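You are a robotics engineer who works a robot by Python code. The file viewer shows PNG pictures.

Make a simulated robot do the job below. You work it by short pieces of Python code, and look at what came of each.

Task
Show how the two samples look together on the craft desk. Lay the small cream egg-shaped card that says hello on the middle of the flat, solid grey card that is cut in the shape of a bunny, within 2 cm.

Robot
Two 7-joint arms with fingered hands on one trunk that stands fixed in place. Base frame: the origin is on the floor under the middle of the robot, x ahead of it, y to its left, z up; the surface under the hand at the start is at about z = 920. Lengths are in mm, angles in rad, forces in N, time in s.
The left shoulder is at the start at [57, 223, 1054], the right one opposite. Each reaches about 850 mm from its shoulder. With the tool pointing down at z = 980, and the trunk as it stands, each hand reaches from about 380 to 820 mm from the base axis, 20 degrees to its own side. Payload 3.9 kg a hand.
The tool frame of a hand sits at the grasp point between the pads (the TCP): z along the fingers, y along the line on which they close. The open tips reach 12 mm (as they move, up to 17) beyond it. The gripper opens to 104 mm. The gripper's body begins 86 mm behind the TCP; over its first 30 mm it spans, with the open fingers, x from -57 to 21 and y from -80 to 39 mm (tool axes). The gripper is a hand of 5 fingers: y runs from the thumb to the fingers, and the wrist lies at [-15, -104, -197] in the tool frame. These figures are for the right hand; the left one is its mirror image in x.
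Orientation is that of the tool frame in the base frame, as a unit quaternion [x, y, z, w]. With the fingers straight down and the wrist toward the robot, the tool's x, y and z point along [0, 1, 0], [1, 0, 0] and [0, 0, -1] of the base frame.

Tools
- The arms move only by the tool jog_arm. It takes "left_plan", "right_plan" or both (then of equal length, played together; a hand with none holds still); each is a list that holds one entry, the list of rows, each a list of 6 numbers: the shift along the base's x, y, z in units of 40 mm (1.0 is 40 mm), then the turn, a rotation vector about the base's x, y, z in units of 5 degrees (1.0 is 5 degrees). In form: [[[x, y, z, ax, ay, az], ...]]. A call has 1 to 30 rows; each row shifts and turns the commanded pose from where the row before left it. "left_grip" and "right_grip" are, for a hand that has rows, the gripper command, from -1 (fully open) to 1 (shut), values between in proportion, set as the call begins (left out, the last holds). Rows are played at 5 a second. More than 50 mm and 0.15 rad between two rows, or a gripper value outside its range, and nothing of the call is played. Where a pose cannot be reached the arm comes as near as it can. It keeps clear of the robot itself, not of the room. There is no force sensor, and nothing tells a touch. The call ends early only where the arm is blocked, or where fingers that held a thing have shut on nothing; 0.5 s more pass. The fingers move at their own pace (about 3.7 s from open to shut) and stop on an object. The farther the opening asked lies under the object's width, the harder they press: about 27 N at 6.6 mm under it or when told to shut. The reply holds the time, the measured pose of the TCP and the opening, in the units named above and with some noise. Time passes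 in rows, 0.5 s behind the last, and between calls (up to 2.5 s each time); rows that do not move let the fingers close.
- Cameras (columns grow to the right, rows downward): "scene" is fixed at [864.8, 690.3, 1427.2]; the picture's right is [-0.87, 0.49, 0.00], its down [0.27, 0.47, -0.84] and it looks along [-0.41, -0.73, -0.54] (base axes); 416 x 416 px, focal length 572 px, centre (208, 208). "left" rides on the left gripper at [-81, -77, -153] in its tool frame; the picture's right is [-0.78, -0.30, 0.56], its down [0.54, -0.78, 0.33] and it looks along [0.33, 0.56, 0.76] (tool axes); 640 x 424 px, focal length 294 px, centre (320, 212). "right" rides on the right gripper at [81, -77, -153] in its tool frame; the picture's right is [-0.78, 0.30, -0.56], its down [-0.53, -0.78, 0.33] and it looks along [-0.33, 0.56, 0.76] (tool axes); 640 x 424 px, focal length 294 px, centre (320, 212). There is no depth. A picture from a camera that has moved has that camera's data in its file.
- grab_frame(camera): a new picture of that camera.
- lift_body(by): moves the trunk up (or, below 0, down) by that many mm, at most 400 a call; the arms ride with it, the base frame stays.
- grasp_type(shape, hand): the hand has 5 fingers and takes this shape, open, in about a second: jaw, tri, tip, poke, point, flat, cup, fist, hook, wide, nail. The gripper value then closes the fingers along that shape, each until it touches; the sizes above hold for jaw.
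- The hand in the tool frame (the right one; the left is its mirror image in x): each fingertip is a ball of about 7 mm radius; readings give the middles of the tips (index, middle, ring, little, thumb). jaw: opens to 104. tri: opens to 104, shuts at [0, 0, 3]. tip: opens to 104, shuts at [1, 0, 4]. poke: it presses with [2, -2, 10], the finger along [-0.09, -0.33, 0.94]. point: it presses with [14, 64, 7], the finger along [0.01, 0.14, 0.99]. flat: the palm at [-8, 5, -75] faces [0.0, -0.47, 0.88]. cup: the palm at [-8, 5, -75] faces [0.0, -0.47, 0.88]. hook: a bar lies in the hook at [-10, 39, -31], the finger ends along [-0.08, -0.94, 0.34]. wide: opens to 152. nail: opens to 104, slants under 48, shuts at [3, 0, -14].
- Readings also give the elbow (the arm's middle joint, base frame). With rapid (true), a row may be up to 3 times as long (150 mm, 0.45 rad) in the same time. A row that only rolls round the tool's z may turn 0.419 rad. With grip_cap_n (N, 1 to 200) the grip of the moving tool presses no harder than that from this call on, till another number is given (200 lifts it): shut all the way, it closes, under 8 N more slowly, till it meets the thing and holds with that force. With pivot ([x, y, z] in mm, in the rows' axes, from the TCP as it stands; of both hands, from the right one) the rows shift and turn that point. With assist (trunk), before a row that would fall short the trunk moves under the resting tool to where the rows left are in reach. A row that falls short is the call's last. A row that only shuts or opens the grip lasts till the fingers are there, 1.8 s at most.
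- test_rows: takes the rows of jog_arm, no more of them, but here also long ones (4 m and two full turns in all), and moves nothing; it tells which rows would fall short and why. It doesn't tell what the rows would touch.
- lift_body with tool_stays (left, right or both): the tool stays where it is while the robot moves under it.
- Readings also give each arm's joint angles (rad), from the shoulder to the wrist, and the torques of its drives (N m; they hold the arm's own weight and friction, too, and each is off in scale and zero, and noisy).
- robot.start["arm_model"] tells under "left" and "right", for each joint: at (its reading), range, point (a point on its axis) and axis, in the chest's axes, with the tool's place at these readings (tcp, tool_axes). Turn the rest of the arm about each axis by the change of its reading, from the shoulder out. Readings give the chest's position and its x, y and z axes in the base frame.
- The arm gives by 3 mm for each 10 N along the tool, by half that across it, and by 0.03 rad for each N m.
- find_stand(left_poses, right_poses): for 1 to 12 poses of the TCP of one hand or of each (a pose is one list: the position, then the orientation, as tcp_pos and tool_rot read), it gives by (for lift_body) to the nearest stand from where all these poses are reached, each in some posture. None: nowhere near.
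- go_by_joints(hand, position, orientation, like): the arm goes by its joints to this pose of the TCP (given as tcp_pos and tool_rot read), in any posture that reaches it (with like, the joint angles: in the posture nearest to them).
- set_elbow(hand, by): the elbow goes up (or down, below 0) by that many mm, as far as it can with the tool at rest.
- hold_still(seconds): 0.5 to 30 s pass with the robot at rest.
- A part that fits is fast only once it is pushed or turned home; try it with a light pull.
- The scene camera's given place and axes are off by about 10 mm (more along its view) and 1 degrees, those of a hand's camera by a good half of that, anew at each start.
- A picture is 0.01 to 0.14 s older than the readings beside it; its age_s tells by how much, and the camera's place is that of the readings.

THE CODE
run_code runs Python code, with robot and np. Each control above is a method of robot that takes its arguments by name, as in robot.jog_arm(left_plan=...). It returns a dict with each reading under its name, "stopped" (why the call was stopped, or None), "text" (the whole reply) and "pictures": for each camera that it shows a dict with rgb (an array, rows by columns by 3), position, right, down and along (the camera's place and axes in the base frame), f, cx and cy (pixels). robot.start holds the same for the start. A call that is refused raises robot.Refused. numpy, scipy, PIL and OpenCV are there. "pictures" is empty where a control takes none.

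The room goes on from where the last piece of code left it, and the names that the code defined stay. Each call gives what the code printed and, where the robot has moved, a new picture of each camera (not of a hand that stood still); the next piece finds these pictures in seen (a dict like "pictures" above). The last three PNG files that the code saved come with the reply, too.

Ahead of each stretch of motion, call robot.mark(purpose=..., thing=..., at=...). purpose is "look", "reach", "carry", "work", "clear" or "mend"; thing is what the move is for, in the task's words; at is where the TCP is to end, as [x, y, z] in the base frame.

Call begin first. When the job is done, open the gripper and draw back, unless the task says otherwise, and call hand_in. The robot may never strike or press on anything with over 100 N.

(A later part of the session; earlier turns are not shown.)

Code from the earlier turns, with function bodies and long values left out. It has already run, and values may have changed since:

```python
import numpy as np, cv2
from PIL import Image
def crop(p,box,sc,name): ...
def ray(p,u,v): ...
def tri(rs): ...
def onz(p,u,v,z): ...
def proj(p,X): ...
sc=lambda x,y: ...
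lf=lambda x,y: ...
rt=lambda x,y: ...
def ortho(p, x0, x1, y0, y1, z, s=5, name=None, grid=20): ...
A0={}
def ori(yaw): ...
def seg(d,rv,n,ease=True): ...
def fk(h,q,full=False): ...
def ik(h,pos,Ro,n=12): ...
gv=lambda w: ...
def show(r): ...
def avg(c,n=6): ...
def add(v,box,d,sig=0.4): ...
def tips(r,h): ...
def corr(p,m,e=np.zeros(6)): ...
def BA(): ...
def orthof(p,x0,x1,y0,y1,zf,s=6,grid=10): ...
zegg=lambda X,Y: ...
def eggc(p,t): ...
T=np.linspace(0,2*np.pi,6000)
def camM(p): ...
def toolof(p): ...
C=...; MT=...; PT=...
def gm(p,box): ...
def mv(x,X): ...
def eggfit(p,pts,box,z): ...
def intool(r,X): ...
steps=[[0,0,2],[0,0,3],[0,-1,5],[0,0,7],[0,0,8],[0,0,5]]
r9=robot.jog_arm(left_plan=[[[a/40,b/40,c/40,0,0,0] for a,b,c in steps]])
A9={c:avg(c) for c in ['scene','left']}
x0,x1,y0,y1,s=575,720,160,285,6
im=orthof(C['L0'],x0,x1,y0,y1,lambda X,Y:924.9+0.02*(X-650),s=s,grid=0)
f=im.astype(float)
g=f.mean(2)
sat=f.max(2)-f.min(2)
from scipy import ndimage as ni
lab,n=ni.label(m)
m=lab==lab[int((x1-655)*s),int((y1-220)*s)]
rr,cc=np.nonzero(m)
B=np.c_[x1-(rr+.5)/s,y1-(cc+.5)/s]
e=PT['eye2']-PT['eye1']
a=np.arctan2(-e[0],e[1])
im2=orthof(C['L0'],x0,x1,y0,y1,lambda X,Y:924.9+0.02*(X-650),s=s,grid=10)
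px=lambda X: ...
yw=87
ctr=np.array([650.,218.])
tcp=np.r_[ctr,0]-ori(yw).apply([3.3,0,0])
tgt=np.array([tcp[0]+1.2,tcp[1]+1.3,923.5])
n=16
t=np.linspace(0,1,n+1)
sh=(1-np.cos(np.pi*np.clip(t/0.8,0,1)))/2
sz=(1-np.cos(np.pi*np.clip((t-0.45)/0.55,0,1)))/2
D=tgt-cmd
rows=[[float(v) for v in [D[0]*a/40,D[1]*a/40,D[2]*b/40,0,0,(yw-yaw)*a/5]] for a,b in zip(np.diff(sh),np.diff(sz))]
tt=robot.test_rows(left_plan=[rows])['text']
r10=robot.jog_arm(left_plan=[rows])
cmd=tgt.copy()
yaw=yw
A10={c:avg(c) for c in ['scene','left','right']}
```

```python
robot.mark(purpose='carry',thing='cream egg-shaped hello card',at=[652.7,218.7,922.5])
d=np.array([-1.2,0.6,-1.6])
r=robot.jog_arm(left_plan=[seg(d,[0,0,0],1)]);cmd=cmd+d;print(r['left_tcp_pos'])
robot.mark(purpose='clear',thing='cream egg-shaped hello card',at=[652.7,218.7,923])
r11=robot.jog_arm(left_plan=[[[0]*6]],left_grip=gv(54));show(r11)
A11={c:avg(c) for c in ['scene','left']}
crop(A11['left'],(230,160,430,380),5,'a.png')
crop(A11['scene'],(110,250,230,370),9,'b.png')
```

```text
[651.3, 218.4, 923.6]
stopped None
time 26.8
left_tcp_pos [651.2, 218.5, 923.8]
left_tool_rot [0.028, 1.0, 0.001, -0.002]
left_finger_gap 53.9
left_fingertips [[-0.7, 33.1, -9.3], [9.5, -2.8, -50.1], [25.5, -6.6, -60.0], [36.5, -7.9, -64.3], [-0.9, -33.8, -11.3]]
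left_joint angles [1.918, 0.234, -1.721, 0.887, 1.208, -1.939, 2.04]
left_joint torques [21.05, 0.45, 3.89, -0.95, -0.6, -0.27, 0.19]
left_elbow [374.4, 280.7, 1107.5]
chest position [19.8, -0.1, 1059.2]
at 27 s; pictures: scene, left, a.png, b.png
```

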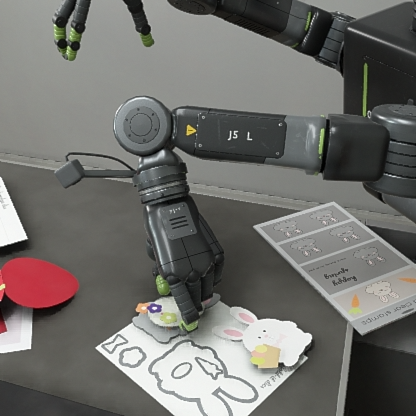

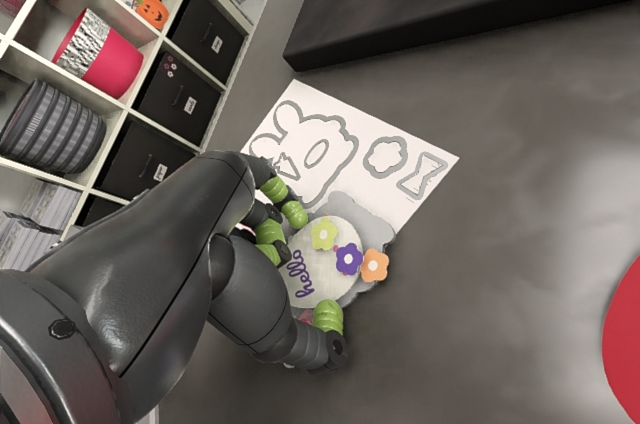

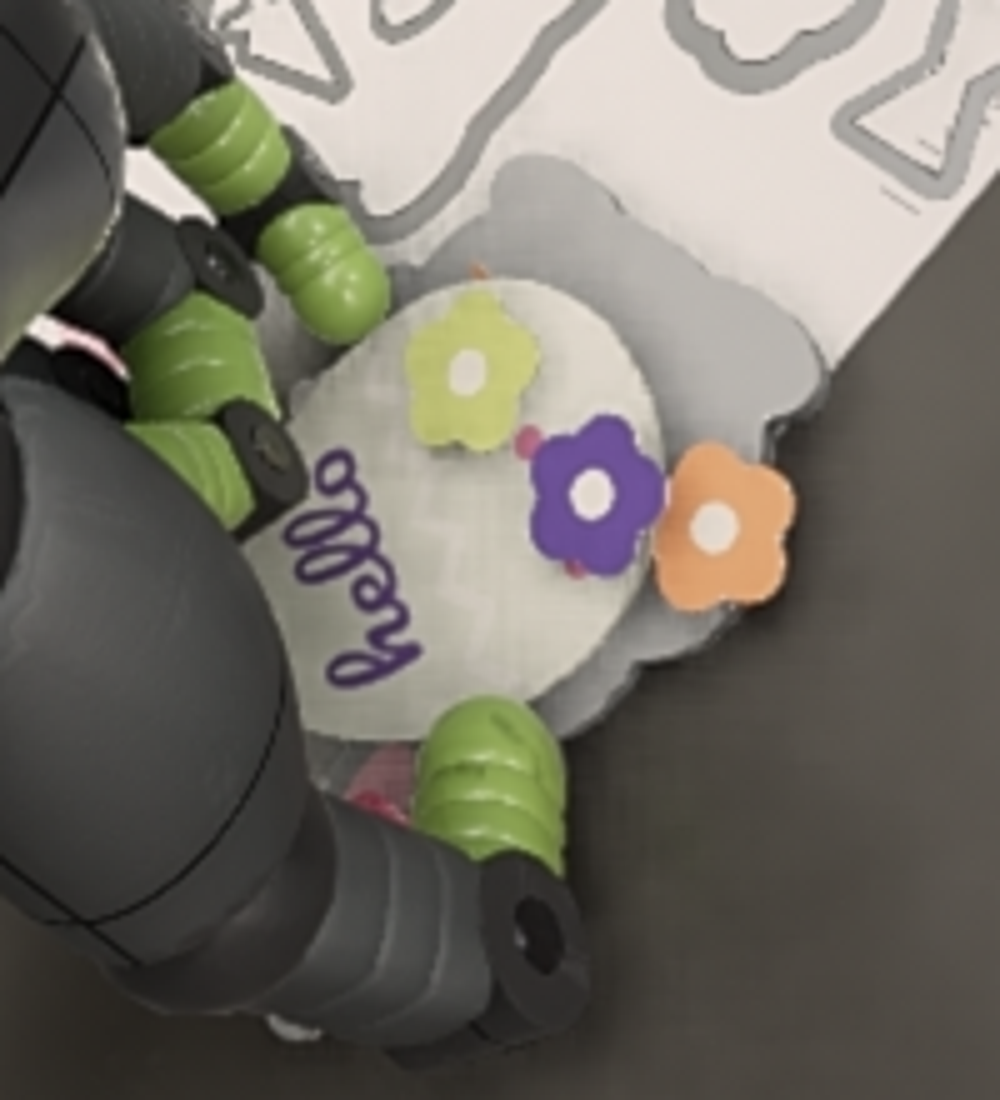

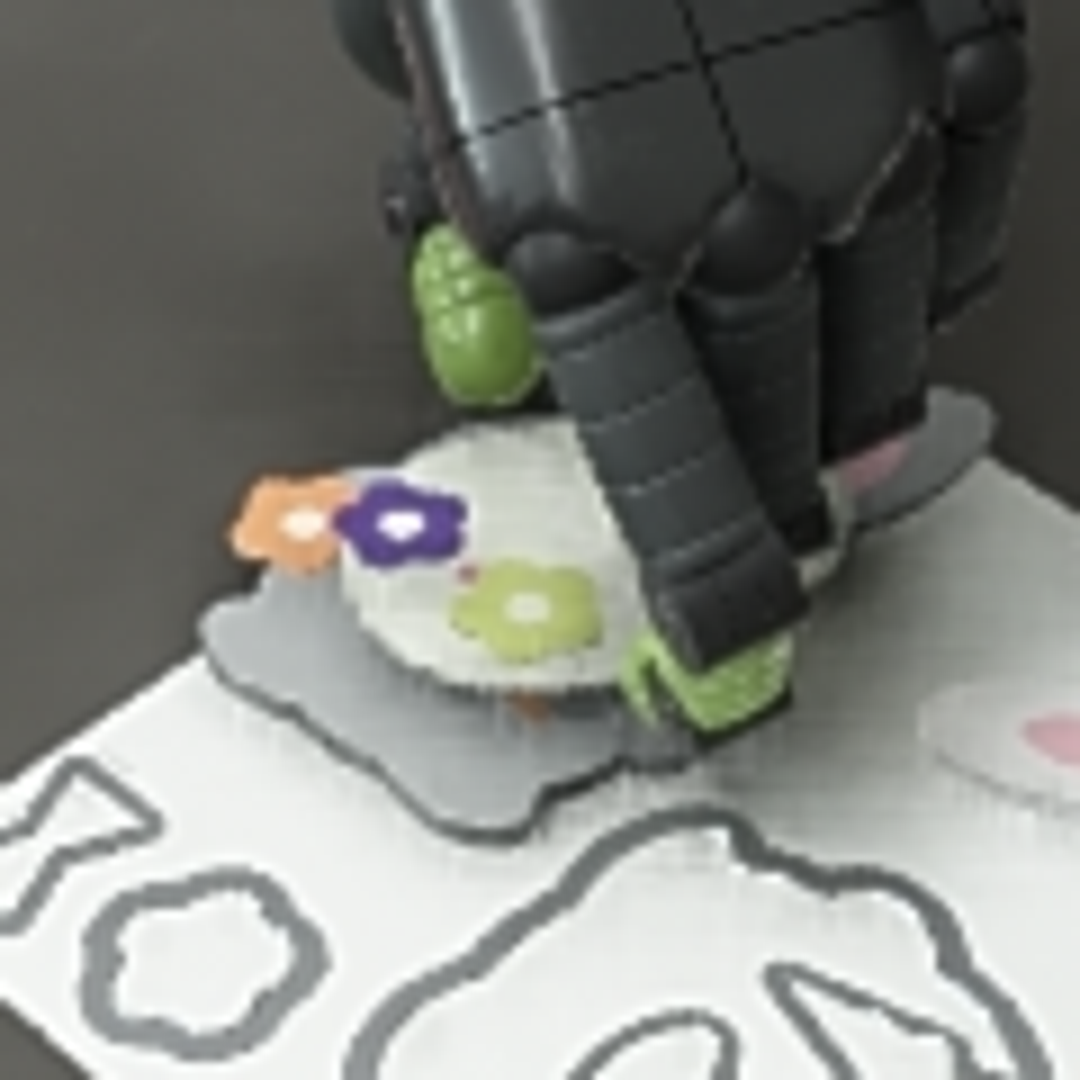

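```python
tgt=np.array([560,270,1060.])
robot.mark(purpose='clear',thing='cream egg-shaped hello card',at=tgt.tolist())
up=[[0,1/40,2/40,0,0,0],[0,0,5/40,0,0,0],[0,0,8/40,0,0,0],[0,0,10/40,0,0,0]]
c2=cmd+[0,1,25]
rows=seg(tgt-c2,[0,0,-60],12)
tt=robot.test_rows(left_plan=[up+rows])['text'];print(tt);assert 'every row' in tt
r=robot.jog_arm(left_plan=[up])
r12=robot.jog_arm(left_plan=[rows],left_grip=-1);show(r12);cmd=tgt.copy()
A12={c:avg(c) for c in ['scene','left','right']}
crop(A12['scene'],(110,250,230,370),9,'a.png')
zf=lambda X,Y:X*0+927.5
ims=[orthof(corr(A12['left'],MT[1]),575,720,160,285,zf,s=5),orthof(corr(A12['scene'],MT[0]),575,720,160,285,zf,s=5)]
Image.fromarray(np.hstack(ims)).save('b.png')
```

```text
every row is in reach
left fingertips at the last pose, as now bent (base frame): [[588.0, 284.0, 1070.0], [551.0, 276.0, 1110.0], [542.0, 289.0, 1121.0], [534.0, 298.0, 1125.0], [528.0, 254.0, 1072.0]]
stopped None
time 30.9
left_tcp_pos [558.7, 269.9, 1059.8]
left_tool_rot [0.522, 0.853, 0.001, -0.001]
left_finger_gap 95.9
left_fingertips [[0.6, 53.7, 4.9], [8.3, -3.7, -46.8], [25.3, -7.1, -55.9], [36.4, -9.0, -62.3], [0.2, -60.2, 1.2]]
left_joint angles [2.309, 0.822, -1.705, 1.686, 1.361, -1.639, 1.258]
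left_joint torques [14.73, -3.35, 5.74, -2.4, -0.67, 0.17, 0.22]
left_elbow [257.0, 448.9, 1179.1]
chest position [21.0, 0.4, 1060.9]
at 32 s; pictures: scene, left, a.png, b.png
```

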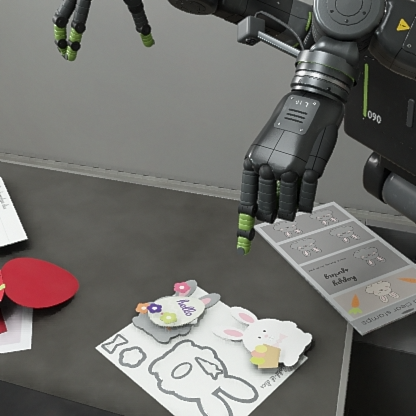

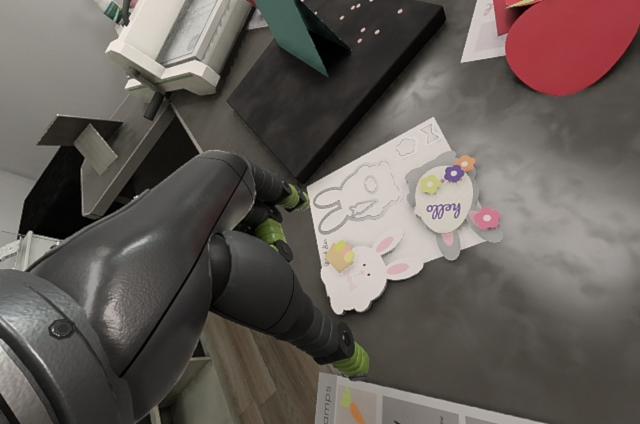

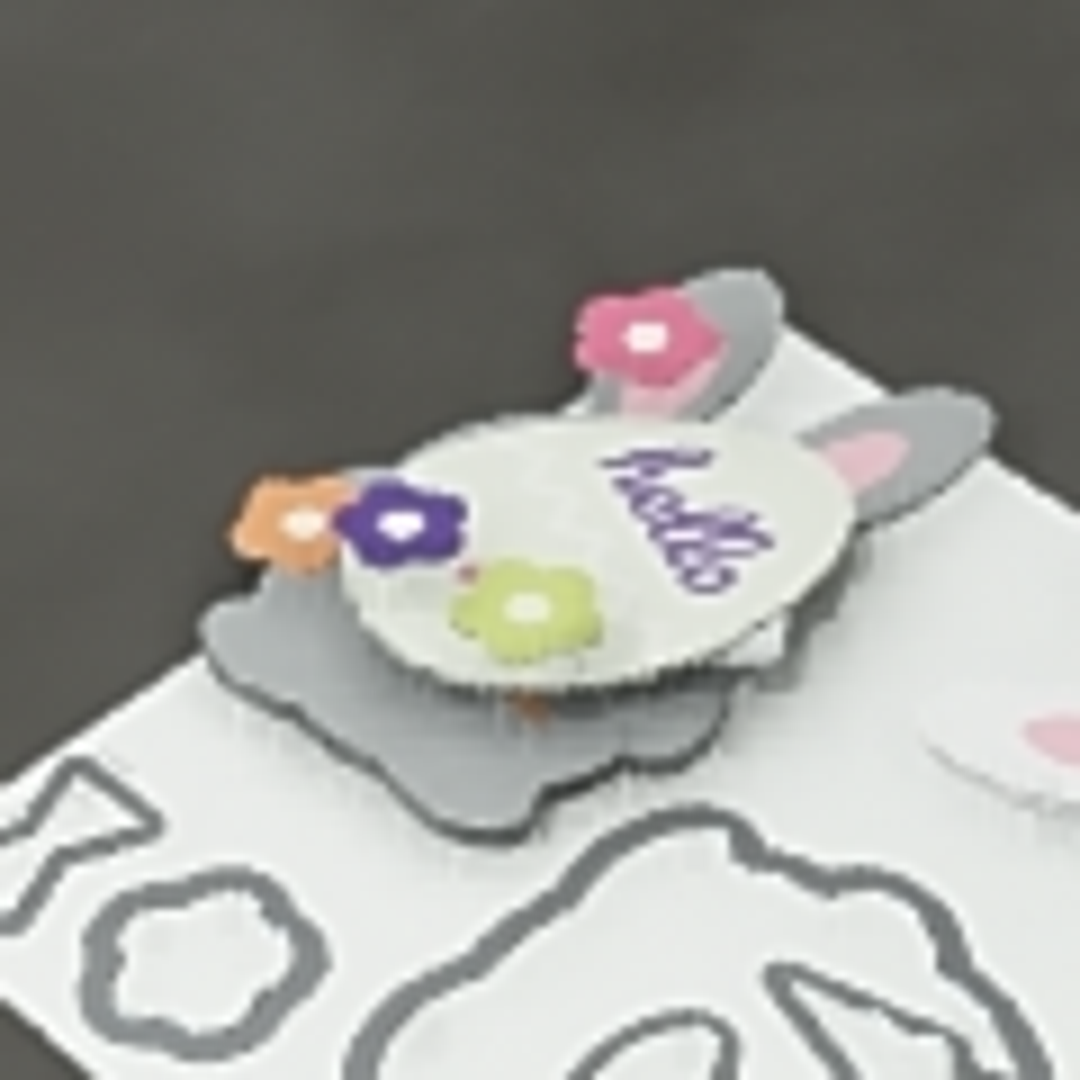

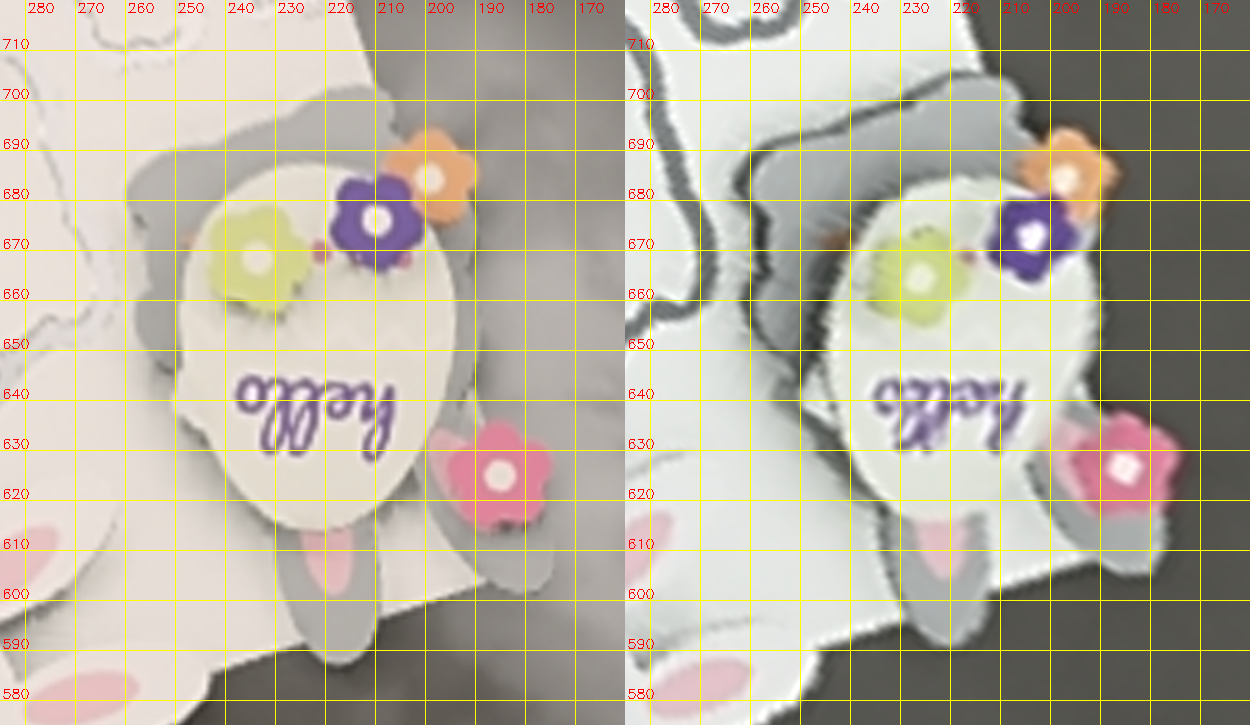

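```python
d=np.clip(np.abs(A12['scene']['rgb']-A0['scene']['rgb'])*3,0,255).astype(np.uint8)
Image.fromarray(d).resize((832,832)).save('a.png')
```

```text
at 32 s; pictures: a.png
```

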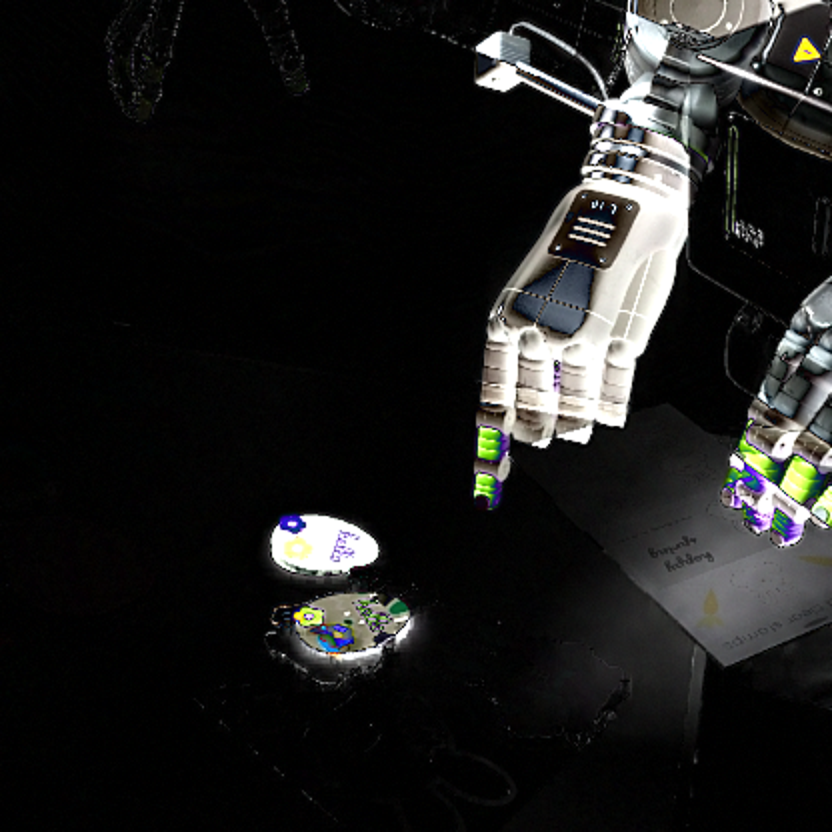

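Request:
hand_in()

```text
Handed in.
```

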